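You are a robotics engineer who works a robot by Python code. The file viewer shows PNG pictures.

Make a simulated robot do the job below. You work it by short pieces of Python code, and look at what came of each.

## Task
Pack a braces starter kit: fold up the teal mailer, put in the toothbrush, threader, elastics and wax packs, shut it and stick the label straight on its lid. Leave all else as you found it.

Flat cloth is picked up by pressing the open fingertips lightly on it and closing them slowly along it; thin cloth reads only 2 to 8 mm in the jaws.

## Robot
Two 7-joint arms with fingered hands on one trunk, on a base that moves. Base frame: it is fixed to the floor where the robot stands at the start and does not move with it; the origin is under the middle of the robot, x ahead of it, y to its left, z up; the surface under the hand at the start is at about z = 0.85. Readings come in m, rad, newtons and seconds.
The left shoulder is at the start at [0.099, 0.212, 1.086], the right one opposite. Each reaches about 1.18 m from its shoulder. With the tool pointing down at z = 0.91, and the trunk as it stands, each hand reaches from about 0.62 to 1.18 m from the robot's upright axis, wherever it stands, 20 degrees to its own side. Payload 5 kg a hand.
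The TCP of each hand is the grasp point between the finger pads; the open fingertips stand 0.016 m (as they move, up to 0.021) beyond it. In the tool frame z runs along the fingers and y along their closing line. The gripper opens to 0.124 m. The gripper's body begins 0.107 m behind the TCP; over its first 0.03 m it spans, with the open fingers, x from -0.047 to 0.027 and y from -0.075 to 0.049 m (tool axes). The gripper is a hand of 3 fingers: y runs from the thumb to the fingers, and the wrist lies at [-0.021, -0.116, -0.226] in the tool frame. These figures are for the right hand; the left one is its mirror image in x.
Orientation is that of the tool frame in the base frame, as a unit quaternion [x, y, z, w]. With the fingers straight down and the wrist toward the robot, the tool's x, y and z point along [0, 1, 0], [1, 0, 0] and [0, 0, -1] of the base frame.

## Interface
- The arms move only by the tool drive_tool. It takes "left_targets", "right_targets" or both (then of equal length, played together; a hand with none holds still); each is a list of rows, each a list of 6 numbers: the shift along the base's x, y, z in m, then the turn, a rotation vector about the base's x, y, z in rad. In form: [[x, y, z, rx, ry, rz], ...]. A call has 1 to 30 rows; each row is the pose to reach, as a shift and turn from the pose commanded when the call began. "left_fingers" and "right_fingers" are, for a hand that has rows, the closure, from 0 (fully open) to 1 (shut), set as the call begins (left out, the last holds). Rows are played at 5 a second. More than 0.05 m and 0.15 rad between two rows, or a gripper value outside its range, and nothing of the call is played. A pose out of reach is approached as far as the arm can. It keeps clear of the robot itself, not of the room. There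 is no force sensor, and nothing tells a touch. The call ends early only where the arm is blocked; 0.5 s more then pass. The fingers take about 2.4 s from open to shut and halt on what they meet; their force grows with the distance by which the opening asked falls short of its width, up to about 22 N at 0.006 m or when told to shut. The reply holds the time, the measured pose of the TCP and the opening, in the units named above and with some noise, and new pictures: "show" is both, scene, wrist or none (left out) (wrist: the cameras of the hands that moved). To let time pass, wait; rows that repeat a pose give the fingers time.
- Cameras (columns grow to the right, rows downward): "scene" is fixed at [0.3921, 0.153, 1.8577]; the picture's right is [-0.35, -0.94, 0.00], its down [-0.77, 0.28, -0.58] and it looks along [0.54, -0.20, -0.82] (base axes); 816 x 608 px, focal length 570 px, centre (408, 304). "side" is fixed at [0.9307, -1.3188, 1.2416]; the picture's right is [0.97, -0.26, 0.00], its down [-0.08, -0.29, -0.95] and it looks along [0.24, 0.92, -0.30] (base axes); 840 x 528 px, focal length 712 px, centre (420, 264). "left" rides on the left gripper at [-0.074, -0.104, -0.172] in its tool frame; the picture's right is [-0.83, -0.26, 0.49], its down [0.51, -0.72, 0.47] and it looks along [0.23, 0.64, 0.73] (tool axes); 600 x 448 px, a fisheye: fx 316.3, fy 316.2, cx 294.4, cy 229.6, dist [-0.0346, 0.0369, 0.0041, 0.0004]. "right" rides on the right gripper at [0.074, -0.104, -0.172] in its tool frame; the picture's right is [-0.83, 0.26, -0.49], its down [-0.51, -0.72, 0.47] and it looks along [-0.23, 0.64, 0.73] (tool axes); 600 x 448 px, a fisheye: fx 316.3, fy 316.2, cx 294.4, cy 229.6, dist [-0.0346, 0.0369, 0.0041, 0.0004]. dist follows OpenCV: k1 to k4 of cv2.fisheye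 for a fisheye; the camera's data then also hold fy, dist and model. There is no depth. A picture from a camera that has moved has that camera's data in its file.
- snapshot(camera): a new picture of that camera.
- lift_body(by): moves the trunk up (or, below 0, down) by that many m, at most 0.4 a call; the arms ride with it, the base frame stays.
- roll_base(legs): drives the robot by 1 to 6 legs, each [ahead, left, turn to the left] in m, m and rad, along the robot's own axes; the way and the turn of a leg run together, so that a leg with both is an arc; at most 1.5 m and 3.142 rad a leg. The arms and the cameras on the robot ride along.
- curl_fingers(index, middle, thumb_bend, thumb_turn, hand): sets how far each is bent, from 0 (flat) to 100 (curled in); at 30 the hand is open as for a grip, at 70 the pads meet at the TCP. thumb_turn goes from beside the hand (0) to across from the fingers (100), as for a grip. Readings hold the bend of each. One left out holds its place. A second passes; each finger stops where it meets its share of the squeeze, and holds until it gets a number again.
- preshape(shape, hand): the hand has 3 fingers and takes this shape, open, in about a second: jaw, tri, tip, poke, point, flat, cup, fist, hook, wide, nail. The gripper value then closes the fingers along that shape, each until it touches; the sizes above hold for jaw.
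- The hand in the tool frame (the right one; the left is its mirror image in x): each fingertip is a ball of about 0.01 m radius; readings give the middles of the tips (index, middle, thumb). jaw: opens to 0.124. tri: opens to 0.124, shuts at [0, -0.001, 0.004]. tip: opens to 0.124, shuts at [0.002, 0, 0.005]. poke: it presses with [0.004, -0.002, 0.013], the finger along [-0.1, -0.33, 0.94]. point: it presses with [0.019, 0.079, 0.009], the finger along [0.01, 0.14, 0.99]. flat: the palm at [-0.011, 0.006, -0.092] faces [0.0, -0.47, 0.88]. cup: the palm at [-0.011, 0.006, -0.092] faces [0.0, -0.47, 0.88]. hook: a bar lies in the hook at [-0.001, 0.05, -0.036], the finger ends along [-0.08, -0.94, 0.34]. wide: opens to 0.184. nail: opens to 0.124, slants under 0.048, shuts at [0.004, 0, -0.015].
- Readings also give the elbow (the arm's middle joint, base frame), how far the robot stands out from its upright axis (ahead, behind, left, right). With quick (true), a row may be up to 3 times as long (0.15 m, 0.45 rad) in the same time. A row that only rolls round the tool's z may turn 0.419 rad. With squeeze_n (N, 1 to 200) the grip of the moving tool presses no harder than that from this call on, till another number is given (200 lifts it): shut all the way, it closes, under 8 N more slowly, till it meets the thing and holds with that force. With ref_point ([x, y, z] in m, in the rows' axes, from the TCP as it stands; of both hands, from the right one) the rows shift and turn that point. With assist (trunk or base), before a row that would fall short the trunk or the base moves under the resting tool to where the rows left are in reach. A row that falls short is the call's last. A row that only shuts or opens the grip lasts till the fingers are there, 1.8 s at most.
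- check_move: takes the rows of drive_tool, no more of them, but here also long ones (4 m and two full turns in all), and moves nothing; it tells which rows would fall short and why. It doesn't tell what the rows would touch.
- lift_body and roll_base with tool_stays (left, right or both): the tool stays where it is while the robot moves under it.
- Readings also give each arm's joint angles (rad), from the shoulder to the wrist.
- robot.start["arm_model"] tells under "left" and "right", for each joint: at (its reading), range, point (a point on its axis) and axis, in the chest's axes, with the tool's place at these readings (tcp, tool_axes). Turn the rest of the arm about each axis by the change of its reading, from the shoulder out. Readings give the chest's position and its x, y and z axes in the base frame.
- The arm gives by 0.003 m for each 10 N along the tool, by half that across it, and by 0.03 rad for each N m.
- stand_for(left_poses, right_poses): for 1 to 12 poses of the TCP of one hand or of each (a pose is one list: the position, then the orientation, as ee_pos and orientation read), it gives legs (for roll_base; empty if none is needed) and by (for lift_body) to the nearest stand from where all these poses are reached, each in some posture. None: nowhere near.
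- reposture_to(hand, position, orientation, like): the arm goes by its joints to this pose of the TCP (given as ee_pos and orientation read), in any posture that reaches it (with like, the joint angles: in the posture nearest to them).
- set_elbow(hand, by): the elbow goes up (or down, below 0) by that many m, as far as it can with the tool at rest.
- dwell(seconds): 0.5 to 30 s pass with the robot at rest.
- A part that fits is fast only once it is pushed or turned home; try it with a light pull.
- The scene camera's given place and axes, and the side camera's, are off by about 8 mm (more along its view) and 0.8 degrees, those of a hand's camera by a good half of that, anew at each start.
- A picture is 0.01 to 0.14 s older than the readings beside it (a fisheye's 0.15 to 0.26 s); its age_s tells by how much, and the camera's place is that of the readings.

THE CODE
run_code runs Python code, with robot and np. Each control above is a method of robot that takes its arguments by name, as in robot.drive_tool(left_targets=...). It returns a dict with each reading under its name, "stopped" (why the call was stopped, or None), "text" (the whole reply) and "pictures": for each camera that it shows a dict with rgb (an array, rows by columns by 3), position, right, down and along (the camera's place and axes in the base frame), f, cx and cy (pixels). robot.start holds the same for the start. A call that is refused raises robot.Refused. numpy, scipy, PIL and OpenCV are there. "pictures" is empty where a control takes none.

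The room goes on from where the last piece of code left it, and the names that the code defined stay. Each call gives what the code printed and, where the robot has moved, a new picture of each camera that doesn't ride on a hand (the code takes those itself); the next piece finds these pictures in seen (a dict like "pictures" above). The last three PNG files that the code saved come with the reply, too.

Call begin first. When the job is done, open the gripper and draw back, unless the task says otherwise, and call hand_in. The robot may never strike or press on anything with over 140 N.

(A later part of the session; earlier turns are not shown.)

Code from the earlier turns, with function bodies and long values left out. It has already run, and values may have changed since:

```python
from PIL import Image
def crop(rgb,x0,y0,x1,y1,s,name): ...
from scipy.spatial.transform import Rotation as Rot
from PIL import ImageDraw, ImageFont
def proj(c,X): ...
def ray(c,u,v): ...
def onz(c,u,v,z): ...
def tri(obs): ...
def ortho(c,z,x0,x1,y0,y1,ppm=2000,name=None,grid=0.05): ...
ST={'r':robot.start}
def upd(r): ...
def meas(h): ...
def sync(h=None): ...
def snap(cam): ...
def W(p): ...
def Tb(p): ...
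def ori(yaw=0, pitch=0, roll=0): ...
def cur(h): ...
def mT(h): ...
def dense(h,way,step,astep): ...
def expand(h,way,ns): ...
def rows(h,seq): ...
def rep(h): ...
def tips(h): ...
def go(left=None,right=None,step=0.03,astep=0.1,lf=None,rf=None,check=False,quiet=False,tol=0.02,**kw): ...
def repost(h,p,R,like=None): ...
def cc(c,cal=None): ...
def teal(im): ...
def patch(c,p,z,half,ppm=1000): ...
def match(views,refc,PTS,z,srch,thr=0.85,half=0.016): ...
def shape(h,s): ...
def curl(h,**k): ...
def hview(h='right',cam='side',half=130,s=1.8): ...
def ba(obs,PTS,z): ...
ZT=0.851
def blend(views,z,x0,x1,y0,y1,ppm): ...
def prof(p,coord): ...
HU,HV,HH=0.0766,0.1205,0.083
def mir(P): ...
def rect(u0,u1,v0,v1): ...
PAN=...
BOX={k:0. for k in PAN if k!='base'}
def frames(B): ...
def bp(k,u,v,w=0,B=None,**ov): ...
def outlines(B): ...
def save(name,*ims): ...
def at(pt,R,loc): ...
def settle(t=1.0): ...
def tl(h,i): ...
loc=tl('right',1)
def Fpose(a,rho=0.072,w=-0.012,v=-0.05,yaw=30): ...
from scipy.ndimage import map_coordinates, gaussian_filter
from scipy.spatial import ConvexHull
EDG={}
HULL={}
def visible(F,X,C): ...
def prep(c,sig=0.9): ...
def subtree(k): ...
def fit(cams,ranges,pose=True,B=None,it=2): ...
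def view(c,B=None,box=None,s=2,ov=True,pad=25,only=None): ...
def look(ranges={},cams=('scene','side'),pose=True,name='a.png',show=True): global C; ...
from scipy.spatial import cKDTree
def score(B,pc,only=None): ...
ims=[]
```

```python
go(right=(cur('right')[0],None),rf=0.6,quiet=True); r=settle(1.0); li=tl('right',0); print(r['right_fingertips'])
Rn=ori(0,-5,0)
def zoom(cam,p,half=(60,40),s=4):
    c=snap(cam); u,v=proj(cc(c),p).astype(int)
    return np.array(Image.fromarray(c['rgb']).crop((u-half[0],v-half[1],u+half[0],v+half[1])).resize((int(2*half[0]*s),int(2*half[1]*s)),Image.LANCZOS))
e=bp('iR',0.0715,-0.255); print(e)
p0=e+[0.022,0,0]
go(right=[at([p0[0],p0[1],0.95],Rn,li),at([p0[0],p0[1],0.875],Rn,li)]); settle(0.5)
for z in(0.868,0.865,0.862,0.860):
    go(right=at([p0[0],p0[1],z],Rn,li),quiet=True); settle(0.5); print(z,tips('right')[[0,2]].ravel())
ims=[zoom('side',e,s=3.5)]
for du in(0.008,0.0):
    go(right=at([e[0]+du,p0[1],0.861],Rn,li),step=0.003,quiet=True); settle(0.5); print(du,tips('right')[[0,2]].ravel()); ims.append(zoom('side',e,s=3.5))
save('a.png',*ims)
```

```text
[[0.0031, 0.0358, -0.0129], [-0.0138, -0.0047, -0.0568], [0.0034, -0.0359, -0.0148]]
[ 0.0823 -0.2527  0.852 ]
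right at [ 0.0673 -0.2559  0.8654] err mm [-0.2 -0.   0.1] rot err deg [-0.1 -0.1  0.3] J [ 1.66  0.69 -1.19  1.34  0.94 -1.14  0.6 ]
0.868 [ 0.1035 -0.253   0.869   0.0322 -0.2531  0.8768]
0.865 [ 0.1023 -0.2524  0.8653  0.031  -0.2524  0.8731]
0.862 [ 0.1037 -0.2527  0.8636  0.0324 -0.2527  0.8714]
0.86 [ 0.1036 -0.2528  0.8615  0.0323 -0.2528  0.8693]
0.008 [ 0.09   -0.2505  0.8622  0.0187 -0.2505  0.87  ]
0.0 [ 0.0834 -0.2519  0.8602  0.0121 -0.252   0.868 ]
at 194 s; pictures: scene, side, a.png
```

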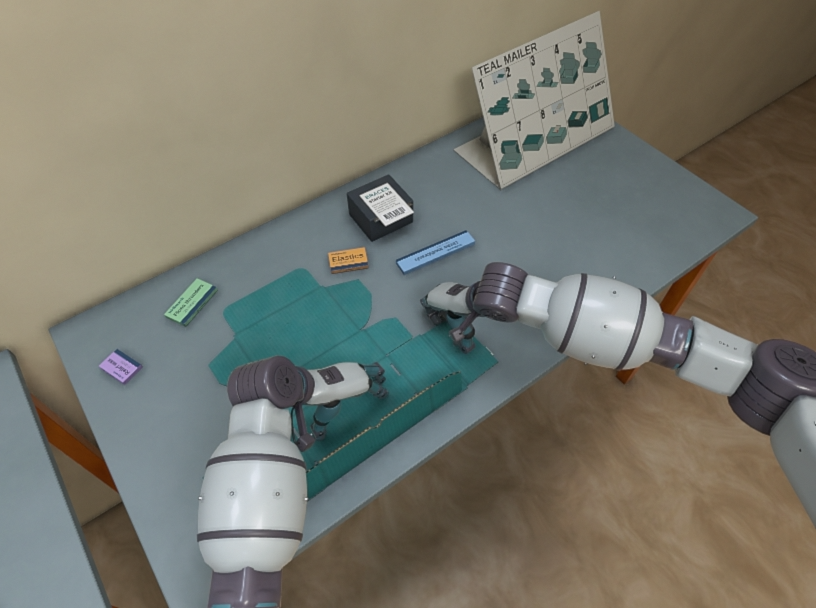

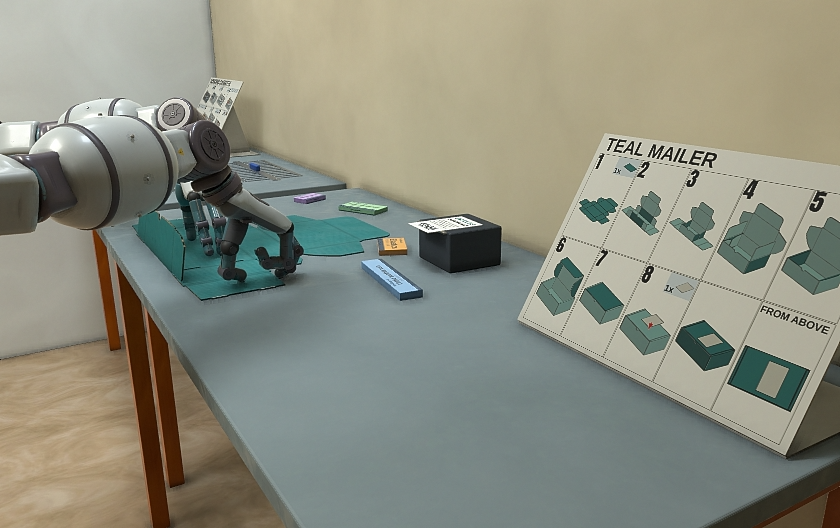

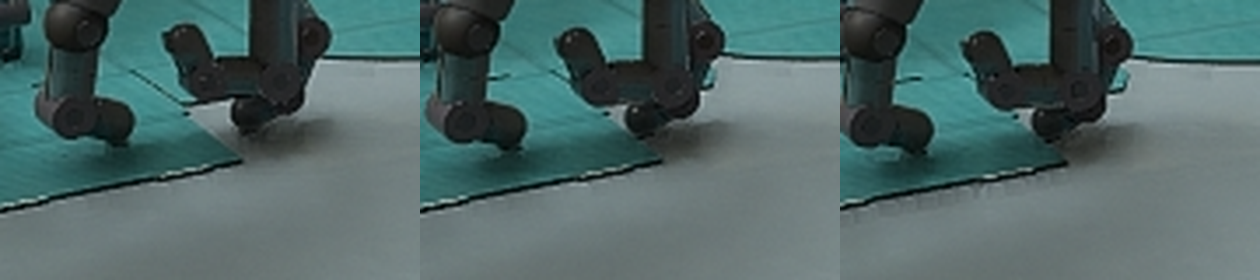

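```python
ims=[]
go(right=at([e[0]-0.003,p0[1],0.861],Rn,li),step=0.003,quiet=True); settle(0.5); print(tips('right')[0]); ims.append(zoom('side',e,s=3.5))
for z in(0.868,0.878):
    go(right=at([e[0]-0.004,p0[1],z],Rn,li),step=0.003,quiet=True); settle(0.5); print(tips('right')[0]); ims.append(zoom('side',e,s=3.5))
save('a.png',*ims); look(show=False)
```

```text
[ 0.0787 -0.2528  0.8628]
[ 0.078  -0.2533  0.8683]
[ 0.0756 -0.2509  0.8779]
{'F': 99.0, 'u': 0.0077, 'v': 0.0012, 'yaw': -0.7}
at 202 s; pictures: scene, side, a.png
```

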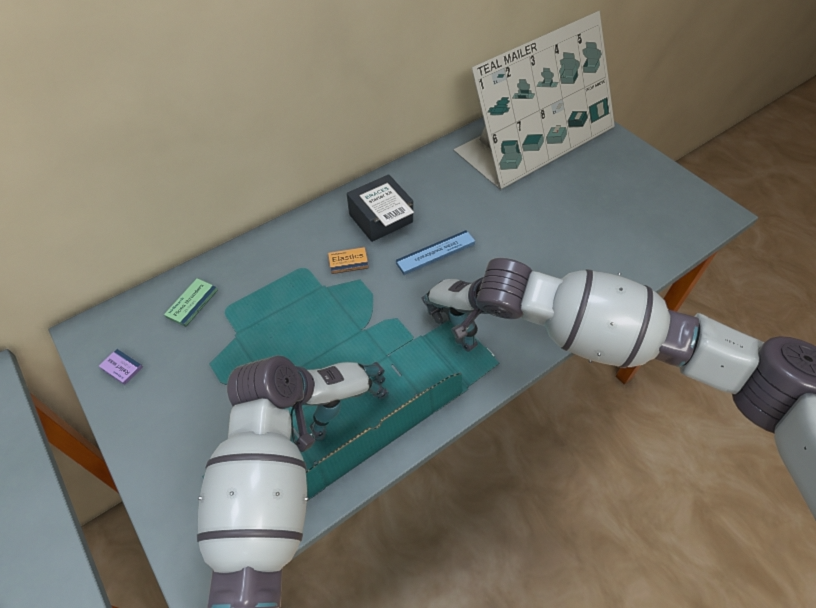

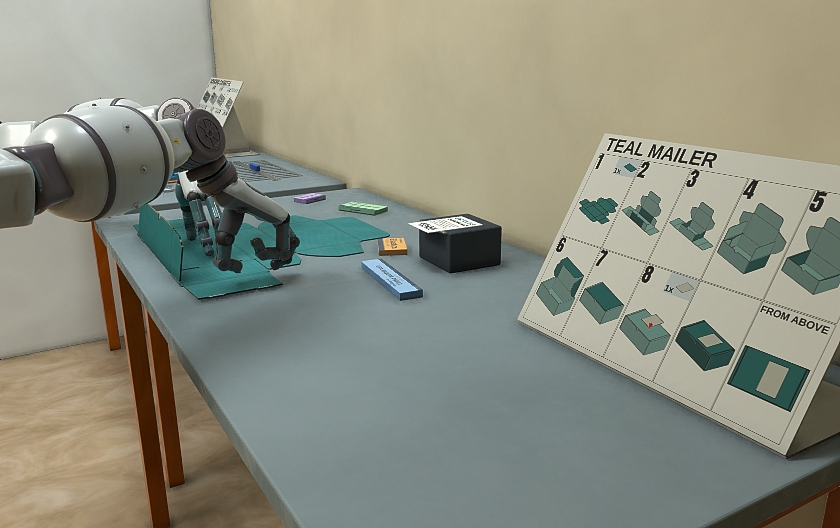

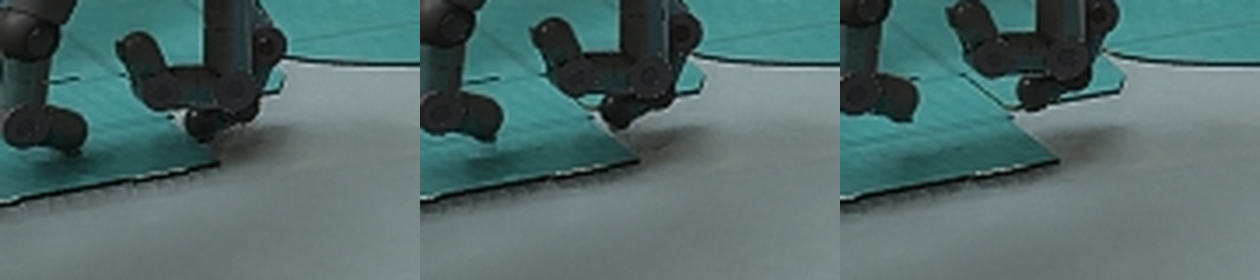

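```python
go(right=([0.0,-0.33,1.0],ori(20,0,0)))
p,R=cur('left')
go(left=(p+[0,0,0.001],None),quiet=True)
go(left=(p+[-0.094,0,0.001],Rot.from_euler('z',0.7,degrees=True)*R),step=0.006); settle(0.5)
BOX['u']=-0.08
look({'u':(-0.1,0.0)})
```

```text
right at [ 0.0012 -0.329   1.0008] err mm [1.2 1.  0.8] rot err deg [ 0.1 -0.2  0. ] J [ 1.73  0.96 -1.1   1.55  1.28 -1.12  0.16]
left at [-0.0752  0.0085  0.8659] err mm [ 2.8 -3.5  4.9] rot err deg [-0.6 -0.6  0.1] J [ 1.49  0.5  -0.99  1.49  1.47 -1.26 -0.73]
{'F': 99.0, 'u': -0.0141, 'v': 0.001, 'yaw': 0.2}
at 210 s; pictures: scene, side, a.png
```

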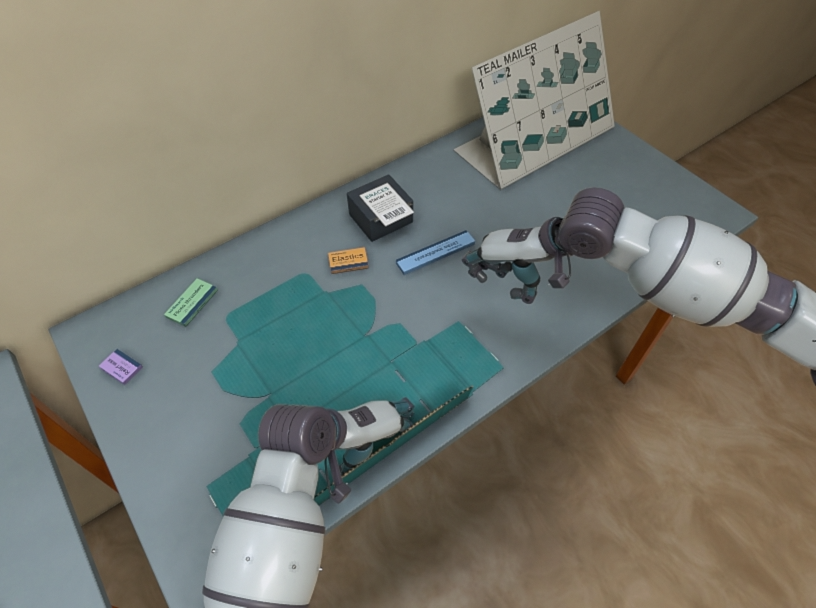

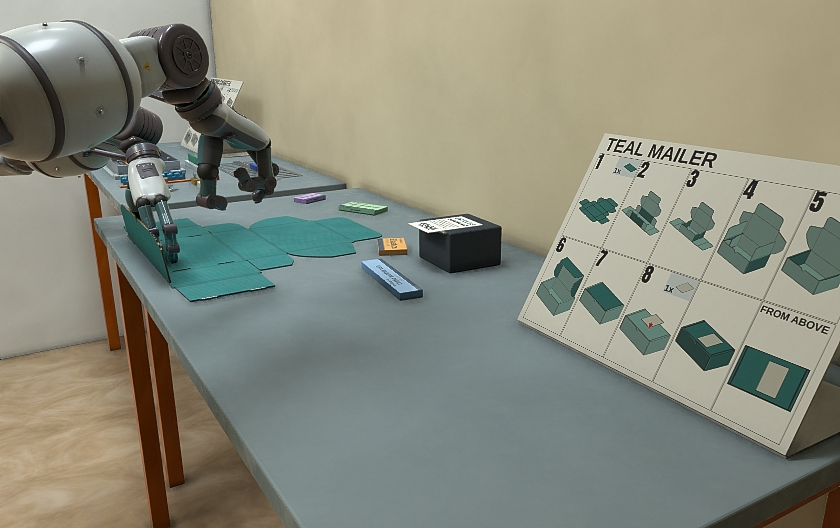

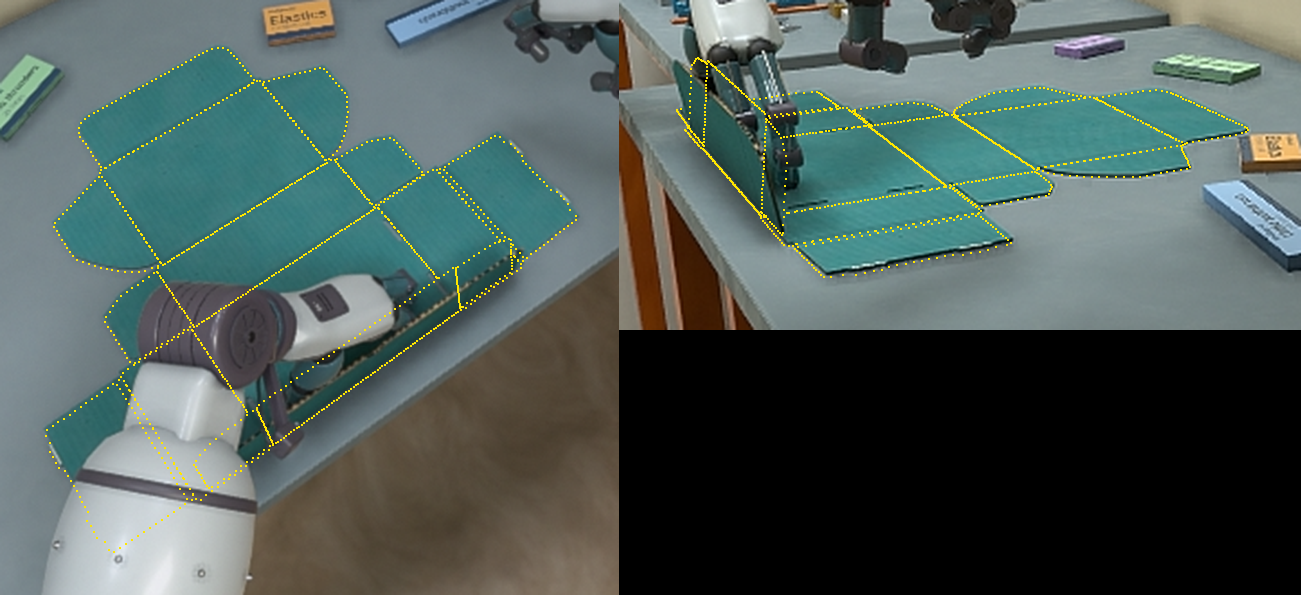

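```python
p,R=cur('left')
go(left=([p[0]+0.012,p[1],0.874],None),step=0.004); settle(0.5)
look({'u':(-0.04,0.0),'F':(75,105)},show=False)
go(left=([p[0]-0.04,p[1],0.874],None),step=0.005); settle(0.5)
look({'u':(-0.1,-0.02),'F':(75,105)})
```

```text
left at [-0.0639  0.0097  0.8743] err mm [ 2.1 -2.3  0.3] rot err deg [-0.3 -0.2  0.1] J [ 1.51  0.49 -0.98  1.46  1.48 -1.28 -0.74]
{'F': 88.0, 'u': -0.0137, 'v': 0.0016, 'yaw': 0.1}
left at [-0.1165  0.0102  0.8732] err mm [ 1.5 -1.8 -0.8] rot err deg [-0.3 -0.2  0.1] J [ 1.46  0.56 -0.99  1.63  1.46 -1.26 -0.64]
{'F': 86.0, 'u': -0.0608, 'v': 0.002, 'yaw': 0.7}
at 217 s; pictures: scene, side, a.png
```

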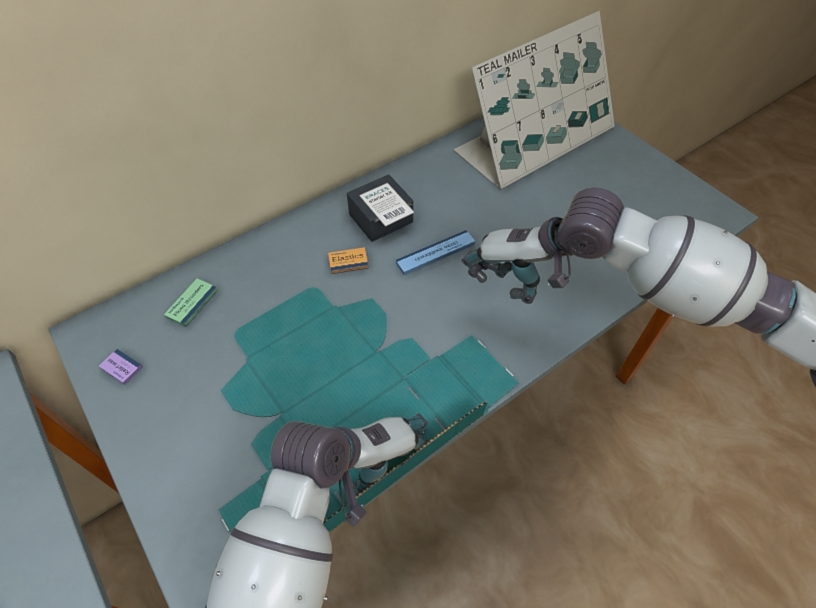

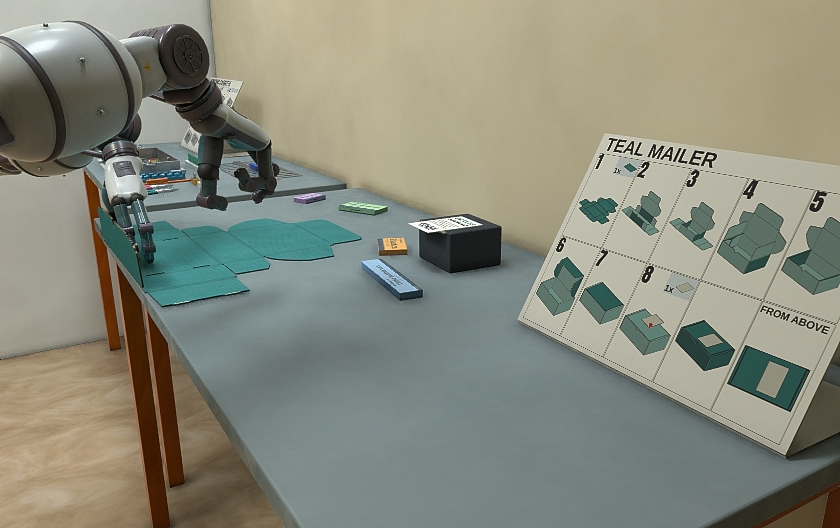

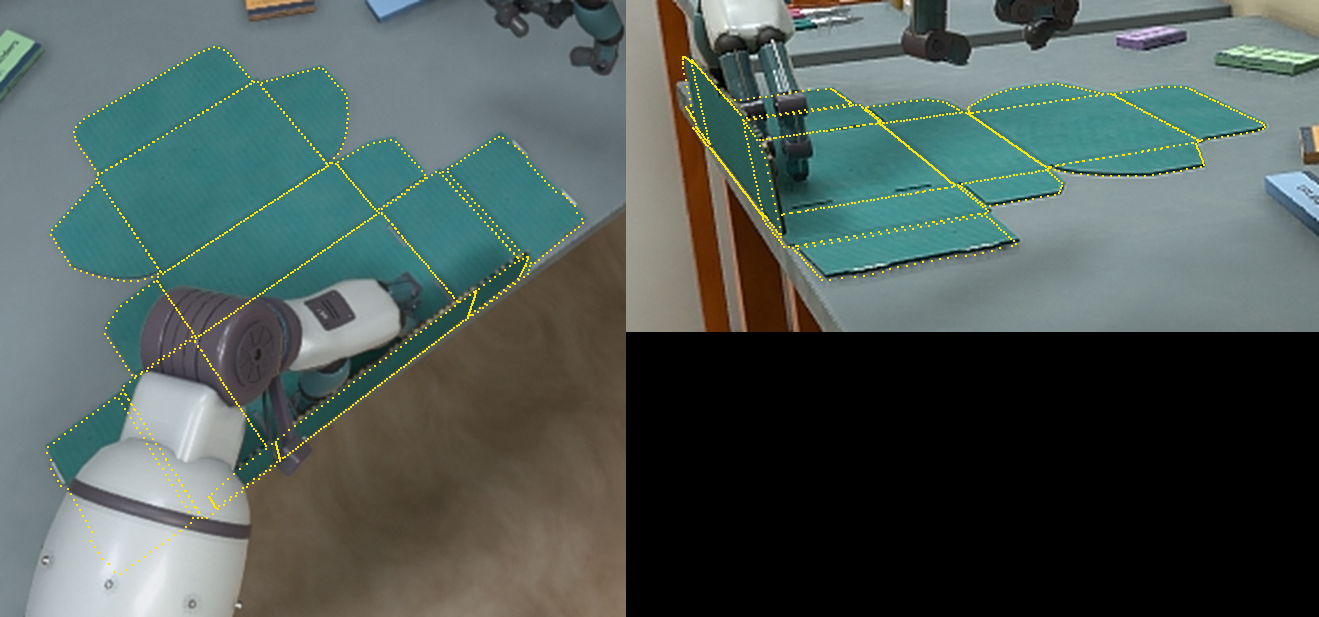

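```python
p,R=cur('left')
go(left=([p[0]-0.028,p[1],0.874],None),step=0.005,quiet=True)
go(left=[([p[0]+0.005,p[1],0.876],None),([p[0]+0.005,p[1],1.0],None)],step=0.02,quiet=True)
go(left=([-0.2,0.2,1.05],ori(-30,10,0)))
shape('left','flat'); shape('right','point'); settle(1.5)
look({'u':(-0.11,-0.06),'F':(75,105)},show=False)
lp=tl('right',0); print(ST['r']['right_fingertips'],ST['r']['left_fingertips'])
Rp=ori(105,8,0); hp_=bp('B',0.112,-0.04)
go(right=[at(hp_+[0,0,0.1],Rp,lp),at(hp_+[0,0,0.012],Rp,lp)],check=True)
```

```text
left at [-0.1977  0.1965  1.0488] err mm [ 2.3 -3.5 -1.2] rot err deg [-0.2 -0.4  0.4] J [ 1.37  1.09 -0.72  2.29  1.04 -1.22  0.57]
left flat [0.0, 2.0, 32.0, 11.0] [[-0.0156, 0.1164, -0.028], [0.015, 0.1261, -0.019], [-0.0577, 0.0646, -0.0556]] 0.0002
right point [27.0, 96.0, 100.0, 64.0] [[0.0182, 0.0794, -0.001], [-0.0139, -0.0096, -0.0631], [0.0255, 0.0392, -0.0331]] 0.0
{'F': 87.0, 'u': -0.0884, 'v': 0.0003, 'yaw': 0.9}
[[0.0193, 0.0772, -0.0003], [-0.0138, -0.0092, -0.0688], [0.0234, 0.0365, -0.0316]] [[-0.0159, 0.117, -0.0265], [0.0151, 0.1315, -0.0236], [-0.0509, 0.0685, -0.0584]]
every row is in reach
right fingertips at the last pose, as now bent (base frame): [[0.867, 0.065, 0.864], [0.945, 0.002, 0.92], [0.887, 0.025, 0.89]]
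at 228 s; pictures: scene, side
```

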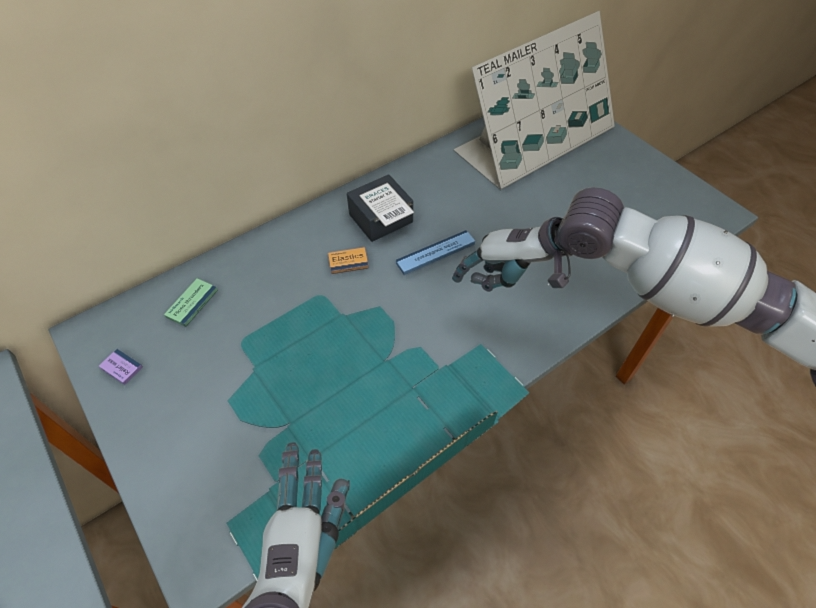

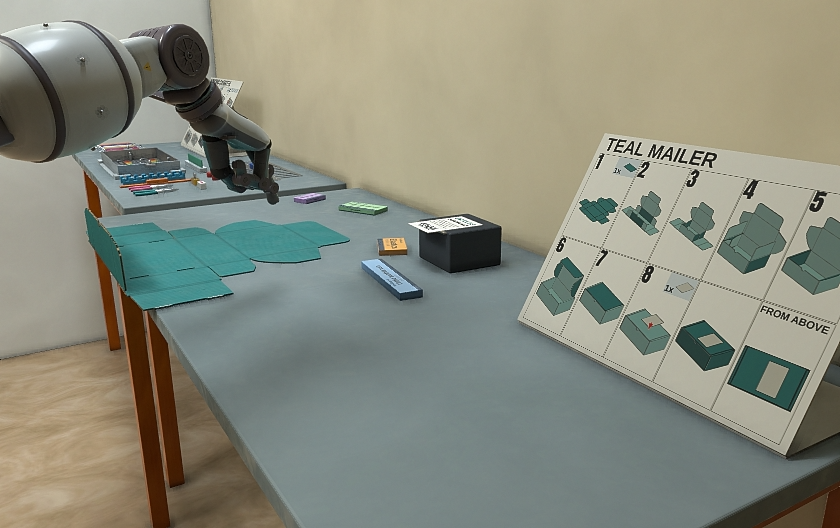

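```python
def chain(pts,rs,n=3):
    out=[]
    for i in range(len(pts)-1):
        for t in np.linspace(0,1,n,endpoint=False): out.append(np.r_[np.array(pts[i])*(1-t)+np.array(pts[i+1])*t,rs[i]*(1-t)+rs[i+1]*t])
    return out+[np.r_[pts[-1],rs[-1]]]
def finger(m,tip,L=(0.053,0.032,0.022),k=0.9,sg=1):
    m=np.array(m); tip=np.array(tip); d=tip-m; D=np.linalg.norm(d)
    best=None
    for a in np.linspace(0,2.0,81):
        p1=np.array([L[0],0]); p2=p1+L[1]*np.array([np.cos(a),np.sin(a)]); p3=p2+L[2]*np.array([np.cos(a*(1+k)),np.sin(a*(1+k))])
        e=abs(np.linalg.norm(p3)-D)
        if best is None or e<best[0]: best=(e,p1,p2,p3)
    _,p1,p2,p3=best; e1=d/D; n=np.cross([1.,0,0],e1)*sg; n/=np.linalg.norm(n); t=p3/np.linalg.norm(p3); tn=np.array([-t[1],t[0]])
    return [m]+[m+e1*(p@t)+n*(p@tn) for p in(p1,p2)]+[tip]
def hsph(h,T=None):
    T=np.array(ST['r'][h+'_fingertips'] if T is None else T,float).copy()
    if h=='left': T[:,0]*=-1
    S={}
    S['index']=chain(finger([0.012,0.040,-0.086],T[0]),[0.012,0.012,0.012,0.0105])
    S['middle']=chain(finger([-0.017,0.043,-0.081],T[1]),[0.012,0.012,0.012,0.0105])
    S['thumb']=chain(finger([0.004,-0.043,-0.108],T[2],L=(0.060,0.036,0.022),sg=-1),[0.021,0.016,0.013,0.0105])
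    S['palm']=chain([(0.006,0.028,-0.095),(0.004,-0.02,-0.118),(-0.005,-0.055,-0.145)],[0.018,0.022,0.024])+chain([(-0.02,0.03,-0.092),(-0.018,-0.02,-0.118),(-0.016,-0.055,-0.145)],[0.017,0.02,0.024])
    S['wrist']=chain([(-0.021,-0.07,-0.165),(-0.021,-0.116,-0.226)],[0.034,0.056],2)
    S['cam']=chain([(0.02,-0.085,-0.17),(0.076,-0.108,-0.178)],[0.01,0.018])
    for k in S:
        S[k]=np.array(S[k])
        if h=='left': S[k][:,0]*=-1
    return S
def wsph(h,pose=None,T=None,S=None,elbow=None):
    p,R=pose or mT(h); S=S or hsph(h,T); out={k:np.c_[p+R.apply(v[:,:3]),v[:,3]] for k,v in S.items()}
    el=Tb(ST['r'][h+'_elbow']) if elbow is None else elbow; w=out['wrist'][-1,:3]; d=(el-w)/np.linalg.norm(el-w)
    out['arm']=np.array([np.r_[w+d*s,r] for s,r in((0.06,0.045),(0.13,0.065),(0.18,0.07),(0.23,0.06),(0.3,0.05))])
    return out
def pdist(k,F,X):
    R,t=F[k]; q=(X-t)@R; P=np.array(PAN[k][3]); P=P[ConvexHull(P).vertices]; E=HULL[k]
    ins=(q[:,:2]@E[:,:2].T+E[:,2]).max(1)<=0; dm=np.full(len(X),9.)
    for i in range(len(P)):
        a,b=P[i],P[(i+1)%len(P)]; s=np.clip((q[:,:2]-a)@(b-a)/((b-a)@(b-a)),0,1); dm=np.minimum(dm,np.linalg.norm(q[:,:2]-a-s[:,None]*(b-a),axis=1))
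    dm[ins]=0; return np.hypot(dm,q[:,2])-0.001
def clear(Sw,B=None,thr=0.012,other=None):
    F=frames(B or BOX); res=[]
    names_=[k for k,v in Sw.items() for _ in v]; A=np.concatenate(list(Sw.values()))
    D={k:pdist(k,F,A[:,:3])-A[:,3] for k in PAN}
    D['TABLE']=np.where(A[:,0]>-0.134,A[:,2]-ZT,np.hypot(A[:,0]+0.134,np.maximum(A[:,2]-ZT,0)))-A[:,3]
    if other is not None:
        for k,v in other.items(): D['o_'+k]=(np.linalg.norm(A[:,None,:3]-v[None,:,:3],axis=2)-v[None,:,3]).min(1)-A[:,3]
    for k,d in D.items():
        for part in Sw:
            m=min(x for x,n in zip(d,names_) if n==part)
            if m<thr: res.append((int(round(m*1000)),part,k))
    return ' '.join('%s-%s:%d'%(b,c,a) for a,b,c in sorted(res))
def drawhand(c,h,box,s=2.5):
    k=cc(c); im=Image.fromarray(c['rgb']).crop(box); im=im.resize((int(im.width*s),int(im.height*s)),Image.LANCZOS); d=ImageDraw.Draw(im)
    for x in np.concatenate(list(wsph(h).values())):
        a,b=(proj(k,x[:3])-box[:2]+0.5)*s; r=x[3]*k['f']/((x[:3]-k['position'])@k['along'])*s; d.ellipse((a-r,b-r,a+r,b+r),outline=(255,255,0))
    return np.array(im)
go(right=[at(hp_+[0,0,0.12],Rp,lp),at(hp_+[0,0,0.025],Rp,lp)]); settle(0.5)
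lp=tl('right',0)
go(right=at(hp_+[0,0,0.006],Rp,lp),step=0.005); settle(0.5); print(tips('right')[0])
save('a.png',drawhand(snap('side'),'right',(60,90,340,320)),drawhand(snap('scene'),'right',(330,220,630,450)))
def tilt(a):
    R=Rot.from_euler('y',a,degrees=True); B={**BOX,'ry':a,'B':a}; h0=bp('base',HU,0); h1=bp('base',HU,0,B=B)
    B['u']+=h0[0]-h1[0]; B['v']+=h0[1]-h1[1]; B['dz']=h0[2]-h1[2]; return B
for a in(40,60,70,80,90): print(a,clear(wsph('right'),tilt(a),0.02))
```

```text
right at [ 0.0647 -0.1066  0.8671] err mm [2.  0.2 1.1] rot err deg [-0.1 -0.2 -0.3] J [ 1.78  0.19 -1.02  0.41  1.79 -1.62 -1.71]
right at [ 0.0641 -0.1061  0.8486] err mm [1.4 0.7 1.6] rot err deg [ 0.2 -0.  -0.1] J [ 1.77  0.18 -1.01  0.36  1.78 -1.62 -1.75]
[ 0.0259 -0.0356  0.8595]
40 index-B:-4 index-TABLE:-2
60 index-B:-4 index-TABLE:-2 arm-eFR:18
70 index-B:-4 index-TABLE:-2 arm-eFR:14 arm-iR:19
80 index-B:-4 index-TABLE:-2 arm-iR:14
90 index-B:-4 index-TABLE:-2 arm-iR:8 palm-eFR:10 cam-iR:14 wrist-eFR:14 arm-SR:15 arm-rR:16
at 235 s; pictures: scene, side, a.png
```

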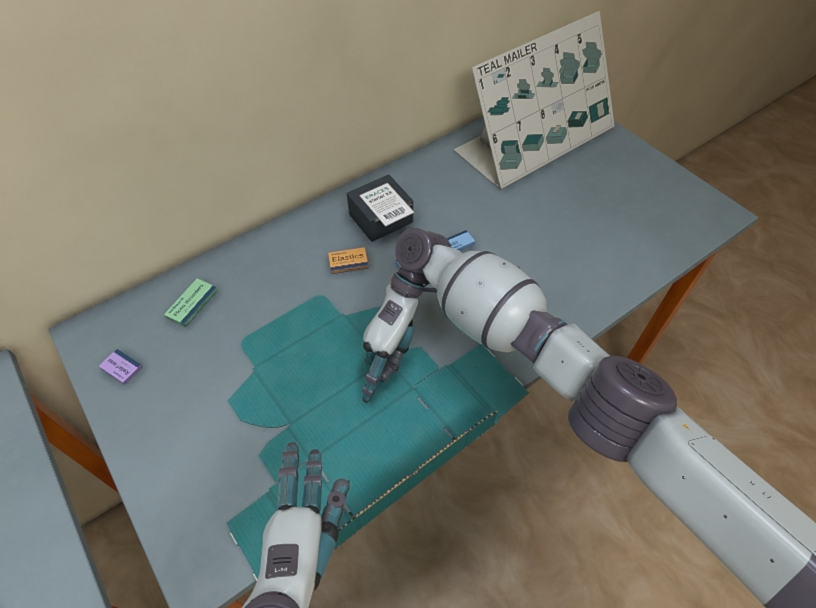

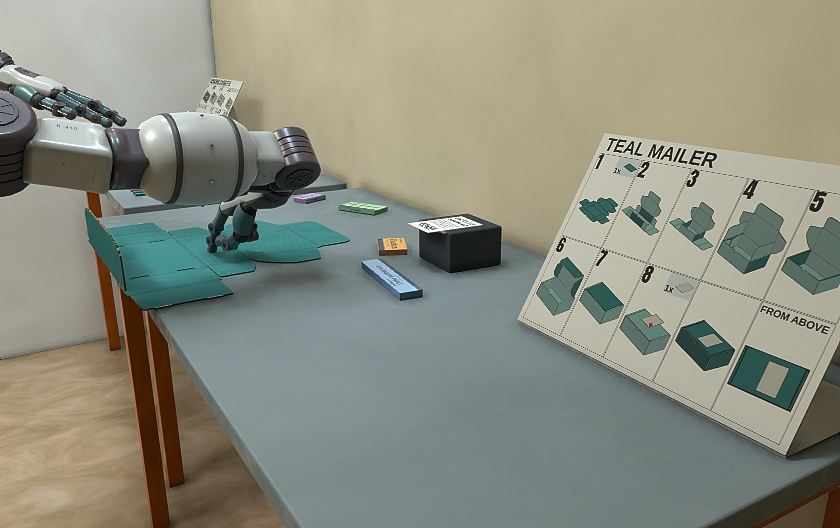

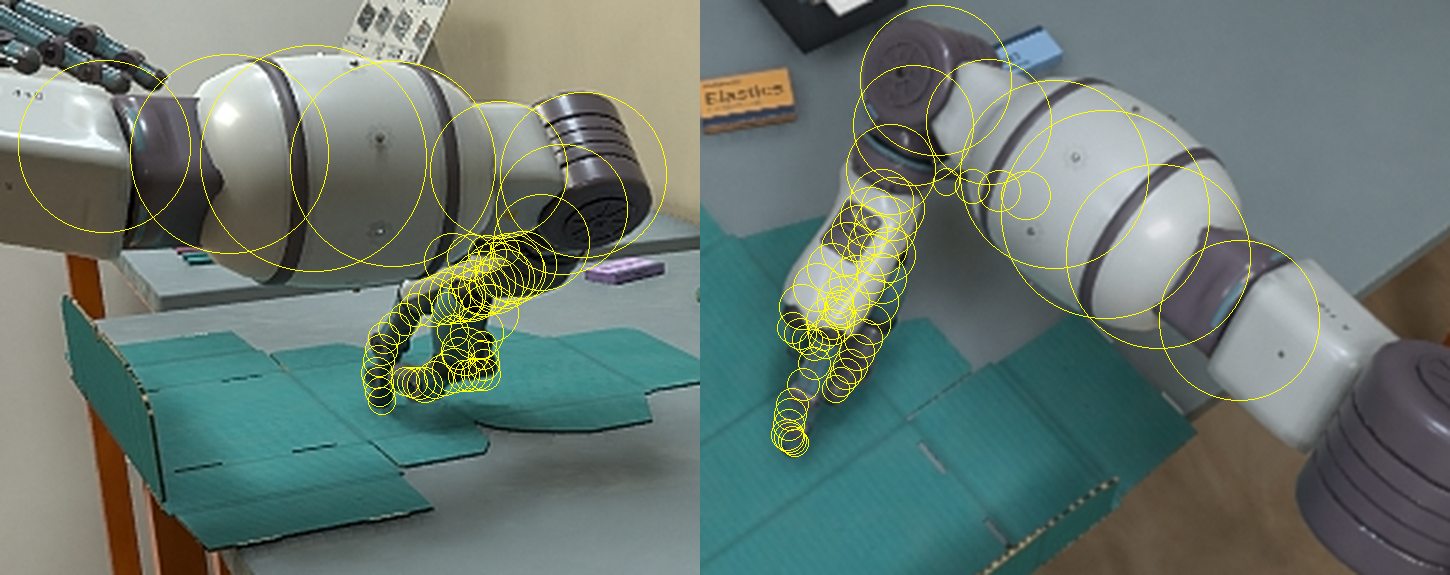

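```python
go(right=at(hp_+[0,0,0.05],ori(100,4,0),lp),step=0.01,quiet=True)
r=upd(robot.roll_base(legs=[[0.10,0.012,0.033]],tool_stays='both')); print(r['robot x, y, heading'],r['stands out']); rep('left'); rep('right'); sync()
print(Tb(r['right_elbow']))
r=upd(robot.set_elbow(hand='right',by=0.06)); print(Tb(r['right_elbow'])); rep('right')
Rp=ori(100,4,0)
for a in(40,60,70,80,90): print(a,clear(wsph('right',at(hp_+[0,0,0.01],Rp,lp)),tilt(a),0.025))
ll=tl('left',1)
def Bpose(a,rho=0.142,w=-0.012,v=-0.04,yaw=-45):
    return at(bp('base',HU-rho,v,w,B=tilt(a)),ori(yaw,40-max(0,min(a,90))*0.2,0),ll)
pre=Bpose(-6); 
go(left=[(pre[0]+[-0.07,0.03,0.2],pre[1]),(pre[0]+[-0.07,0.03,0],pre[1]),pre]+[Bpose(a) for a in(20,40,60,80)],check=True)
for a in(-6,0,30,60,80): print(a,clear(wsph('left',Bpose(a),elbow=np.array([-0.6,0.5,0.95])),tilt(max(a,0))))
```

```text
[0.099, -0.0944, 0.29] [0.915, 0.262, 0.726, 0.549]
left at [-0.1992  0.195   1.0504] err mm [ 0.8 -5.   0.4] rot err deg [-0.3 -0.1 -0. ] J [ 1.34  1.15 -0.71  2.49  1.03 -1.26  0.7 ]
right at [ 0.0569 -0.1136  0.8985] err mm [ 0.3 -3.2  2.2] rot err deg [-0.2 -0.1 -0.1] J [ 1.63  0.6  -1.04  1.23  1.82 -1.45 -1.24]
[-0.3024 -0.4201  1.0763]
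[-0.2935 -0.4407  1.1326]
right at [ 0.0573 -0.1135  0.8983] err mm [ 0.4  0.1 -0.2] rot err deg [0.1 0.1 0.1] J [ 1.8   0.65 -1.36  1.23  2.04 -1.31 -1.3 ]
40 index-B:-2 index-TABLE:0
60 index-B:-2 index-TABLE:0
70 index-B:-2 index-TABLE:0
80 index-B:-2 index-TABLE:0 palm-eFR:17 cam-eFR:21 wrist-eFR:22 index-base:25
90 palm-eFR:-10 index-B:-2 wrist-eFR:-2 index-TABLE:0 cam-iR:9 cam-eFR:14 palm-F:20 index-base:22 cam-rR:23
left hand would fall short: row 1, 2, 3, 4, 5, 6, 7, 8, 9, 10, 11, 12, 13, 14, 15, 16 (row 1: joint 4 at its end (1 is at the shoulder); short by 0.016 m and 0.035 rad; another posture of the arm reaches the last pose; with assist the robot looks for a place from which the rows are in reach)
left fingertips at the last pose, as now bent (base frame): [[0.772, 0.022, 0.986], [0.799, 0.043, 0.989], [0.705, 0.018, 0.995]]
-6 middle-TABLE:7 middle-F:11 middle-base:11
0 middle-F:-4 middle-base:-4 middle-TABLE:9
30 middle-base:0 middle-F:1
60 middle-base:0 middle-F:4
80 middle-base:1 middle-F:5
at 240 s; pictures: scene, side
```

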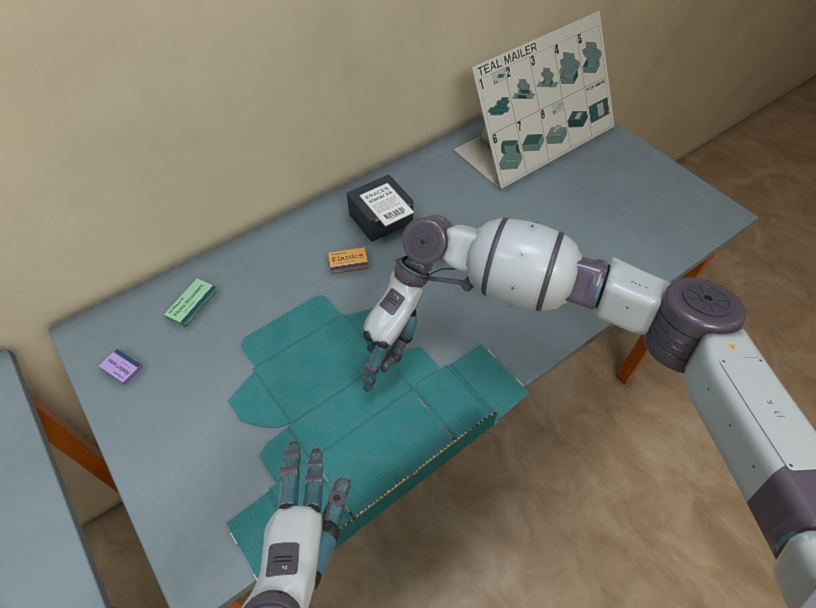

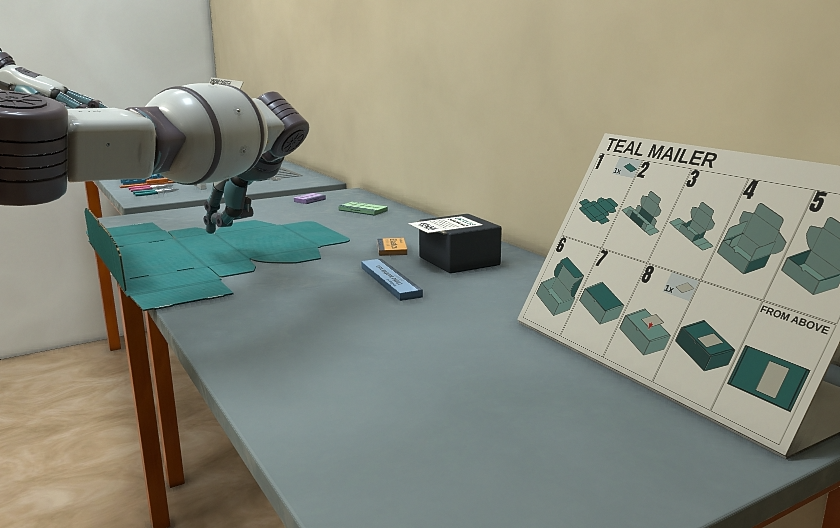

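```python
way=[at([-0.12,0.10,1.03],ori(-70,15,0),ll),at([-0.24,0.08,1.0],ori(-75,15,0),ll),at([-0.24,0.04,0.86],ori(-55,30,0),ll),at([-0.22,-0.02,0.825],ori(-45,40,0),ll),pre]
go(left=way+[Bpose(a) for a in(20,40,60,80)],check=True)
def pathclear(h,way,B=None,thr=0.01,elbow=None,n=4):
    S=hsph(h)
    for i,ps in enumerate(expand(h,way,[n]*len(way))):
        s=clear(wsph(h,ps,S=S,elbow=elbow),B,thr)
        if s: print(i//n,i%n,s)
pathclear('left',way,elbow=np.array([-0.62,0.6,0.98]))
```

```text
every row is in reach
left fingertips at the last pose, as now bent (base frame): [[0.772, 0.022, 0.986], [0.799, 0.043, 0.989], [0.705, 0.018, 0.995]]
4 3 middle-TABLE:7
at 240 s; pictures: scene, side
```

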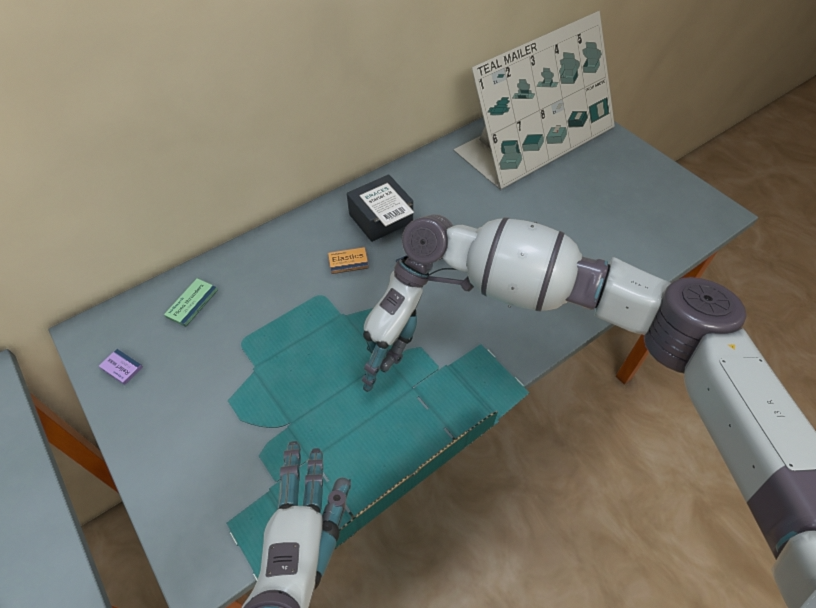

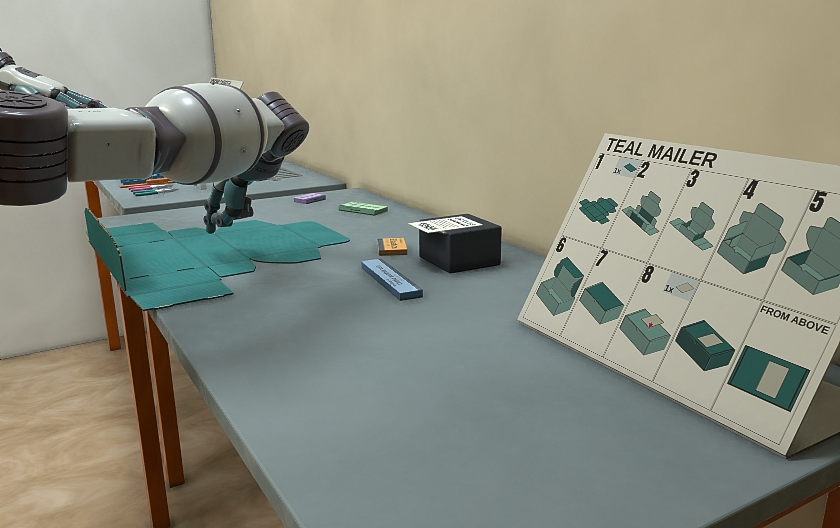

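```python
lp=tl('right',0)
go(right=at(hp_+[0,0,0.02],Rp,lp),step=0.01,quiet=True)
go(right=at(hp_+[0,0,0.002],Rp,lp),step=0.005); settle(0.5); print(tips('right')[0],ST['r']['right_bend'])
go(left=way[:-1]); go(left=pre,step=0.01); settle(0.5); print(tips('left')[1],Tb(ST['r']['left_elbow']))
go(left=[Bpose(a,0.142 if a<12 else 0.135) for a in range(-3,41,3)],step=0.01); settle(0.5); print(tips('right')[0])
B=tilt(39); save('a.png',view(snap('scene'),B,s=1.8),view(snap('side'),B,s=2.2))
```

```text
right at [ 0.0562 -0.1114  0.852 ] err mm [-0.5 -0.5  3.5] rot err deg [ 1.1  0.3 -0. ] J [ 1.73  0.63 -1.34  1.18  2.03 -1.28 -1.35]
[ 0.0241 -0.038   0.8598] [28.0, 100.0, 100.0, 86.0]
left at [-0.2893  0.0273  0.7224] err mm [ 1.9 -2.5  0. ] rot err deg [-0.1 -0.  -0. ] J [ 0.22  0.64 -0.58  2.21  0.3  -0.26  0.05]
left at [-0.2221  0.0086  0.7231] err mm [ 0.1 -0.5  0.5] rot err deg [-0.1 -0.  -0. ] J [ 0.39  0.6  -0.64  2.11  0.35 -0.3   0.06]
[-0.1514 -0.0407  0.8264] [-0.6866  0.4998  0.822 ]
left at [-0.2018  0.0194  0.8361] err mm [ 2.2  0.6 -1.5] rot err deg [ 0.   0.  -0.2] J [ 0.56  0.61 -0.59  2.32  0.44 -0.75  0.15]
[ 0.0238 -0.0379  0.8603]
at 254 s; pictures: scene, side, a.png
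```

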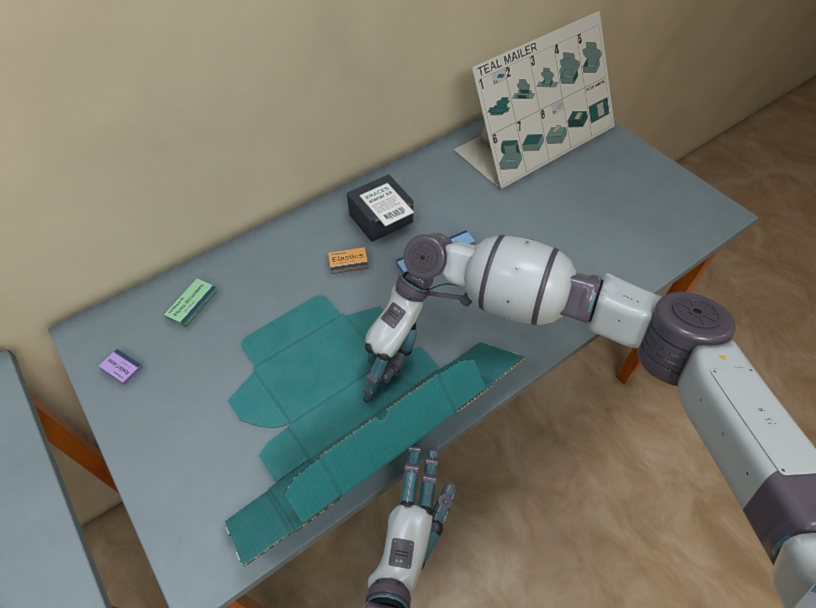

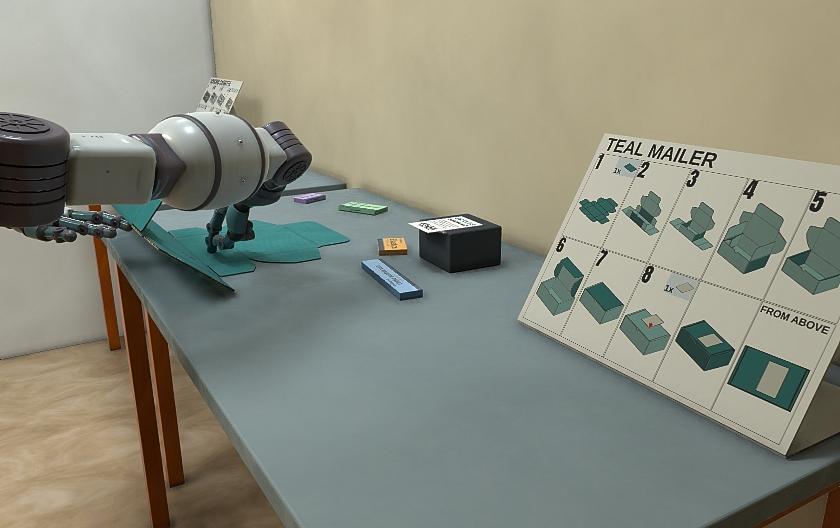

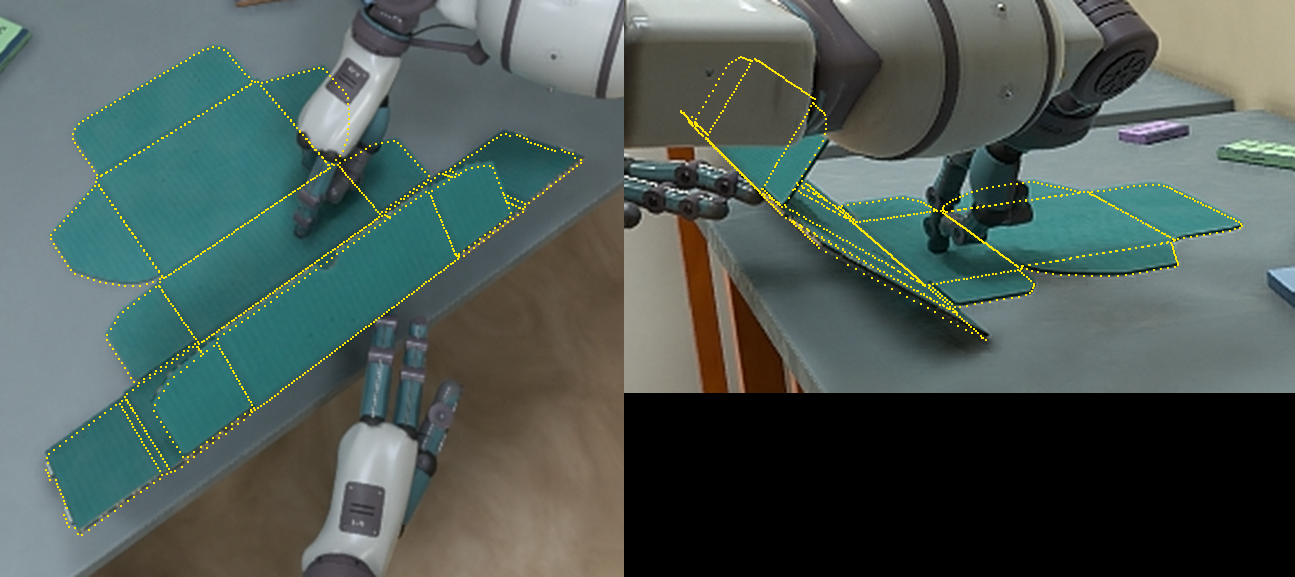

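```python
go(left=[Bpose(a,0.132) for a in range(42,79,3)],step=0.01); settle(3); print(tips('right')[0])
B=tilt(77); save('a.png',view(snap('scene'),B,s=1.6),view(snap('side'),B,s=2))
go(left=[Bpose(a,0.135) for a in range(75,20,-4)],step=0.012); settle(1)
c=snap('scene'); d=snap('side'); pc=[prep(c),prep(d)]; g=np.arange(15,65); a=g[np.argmax([score(tilt(a),pc) for a in g])]; print(a)
```

```text
left at [-0.1396  0.0272  0.9004] err mm [-0.8 -0.8 -2.4] rot err deg [-0.2 -0.2  0.1] J [ 0.85  0.59 -0.59  2.27  0.62 -1.04  0.19]
[ 0.0237 -0.0383  0.8598]
left at [-0.2142  0.0141  0.7986] err mm [ 2.7 -0.8  0.3] rot err deg [-0.1 -0.1 -0.1] J [ 0.47  0.61 -0.6   2.27  0.38 -0.58  0.12]
51
at 265 s; pictures: scene, side, a.png
```

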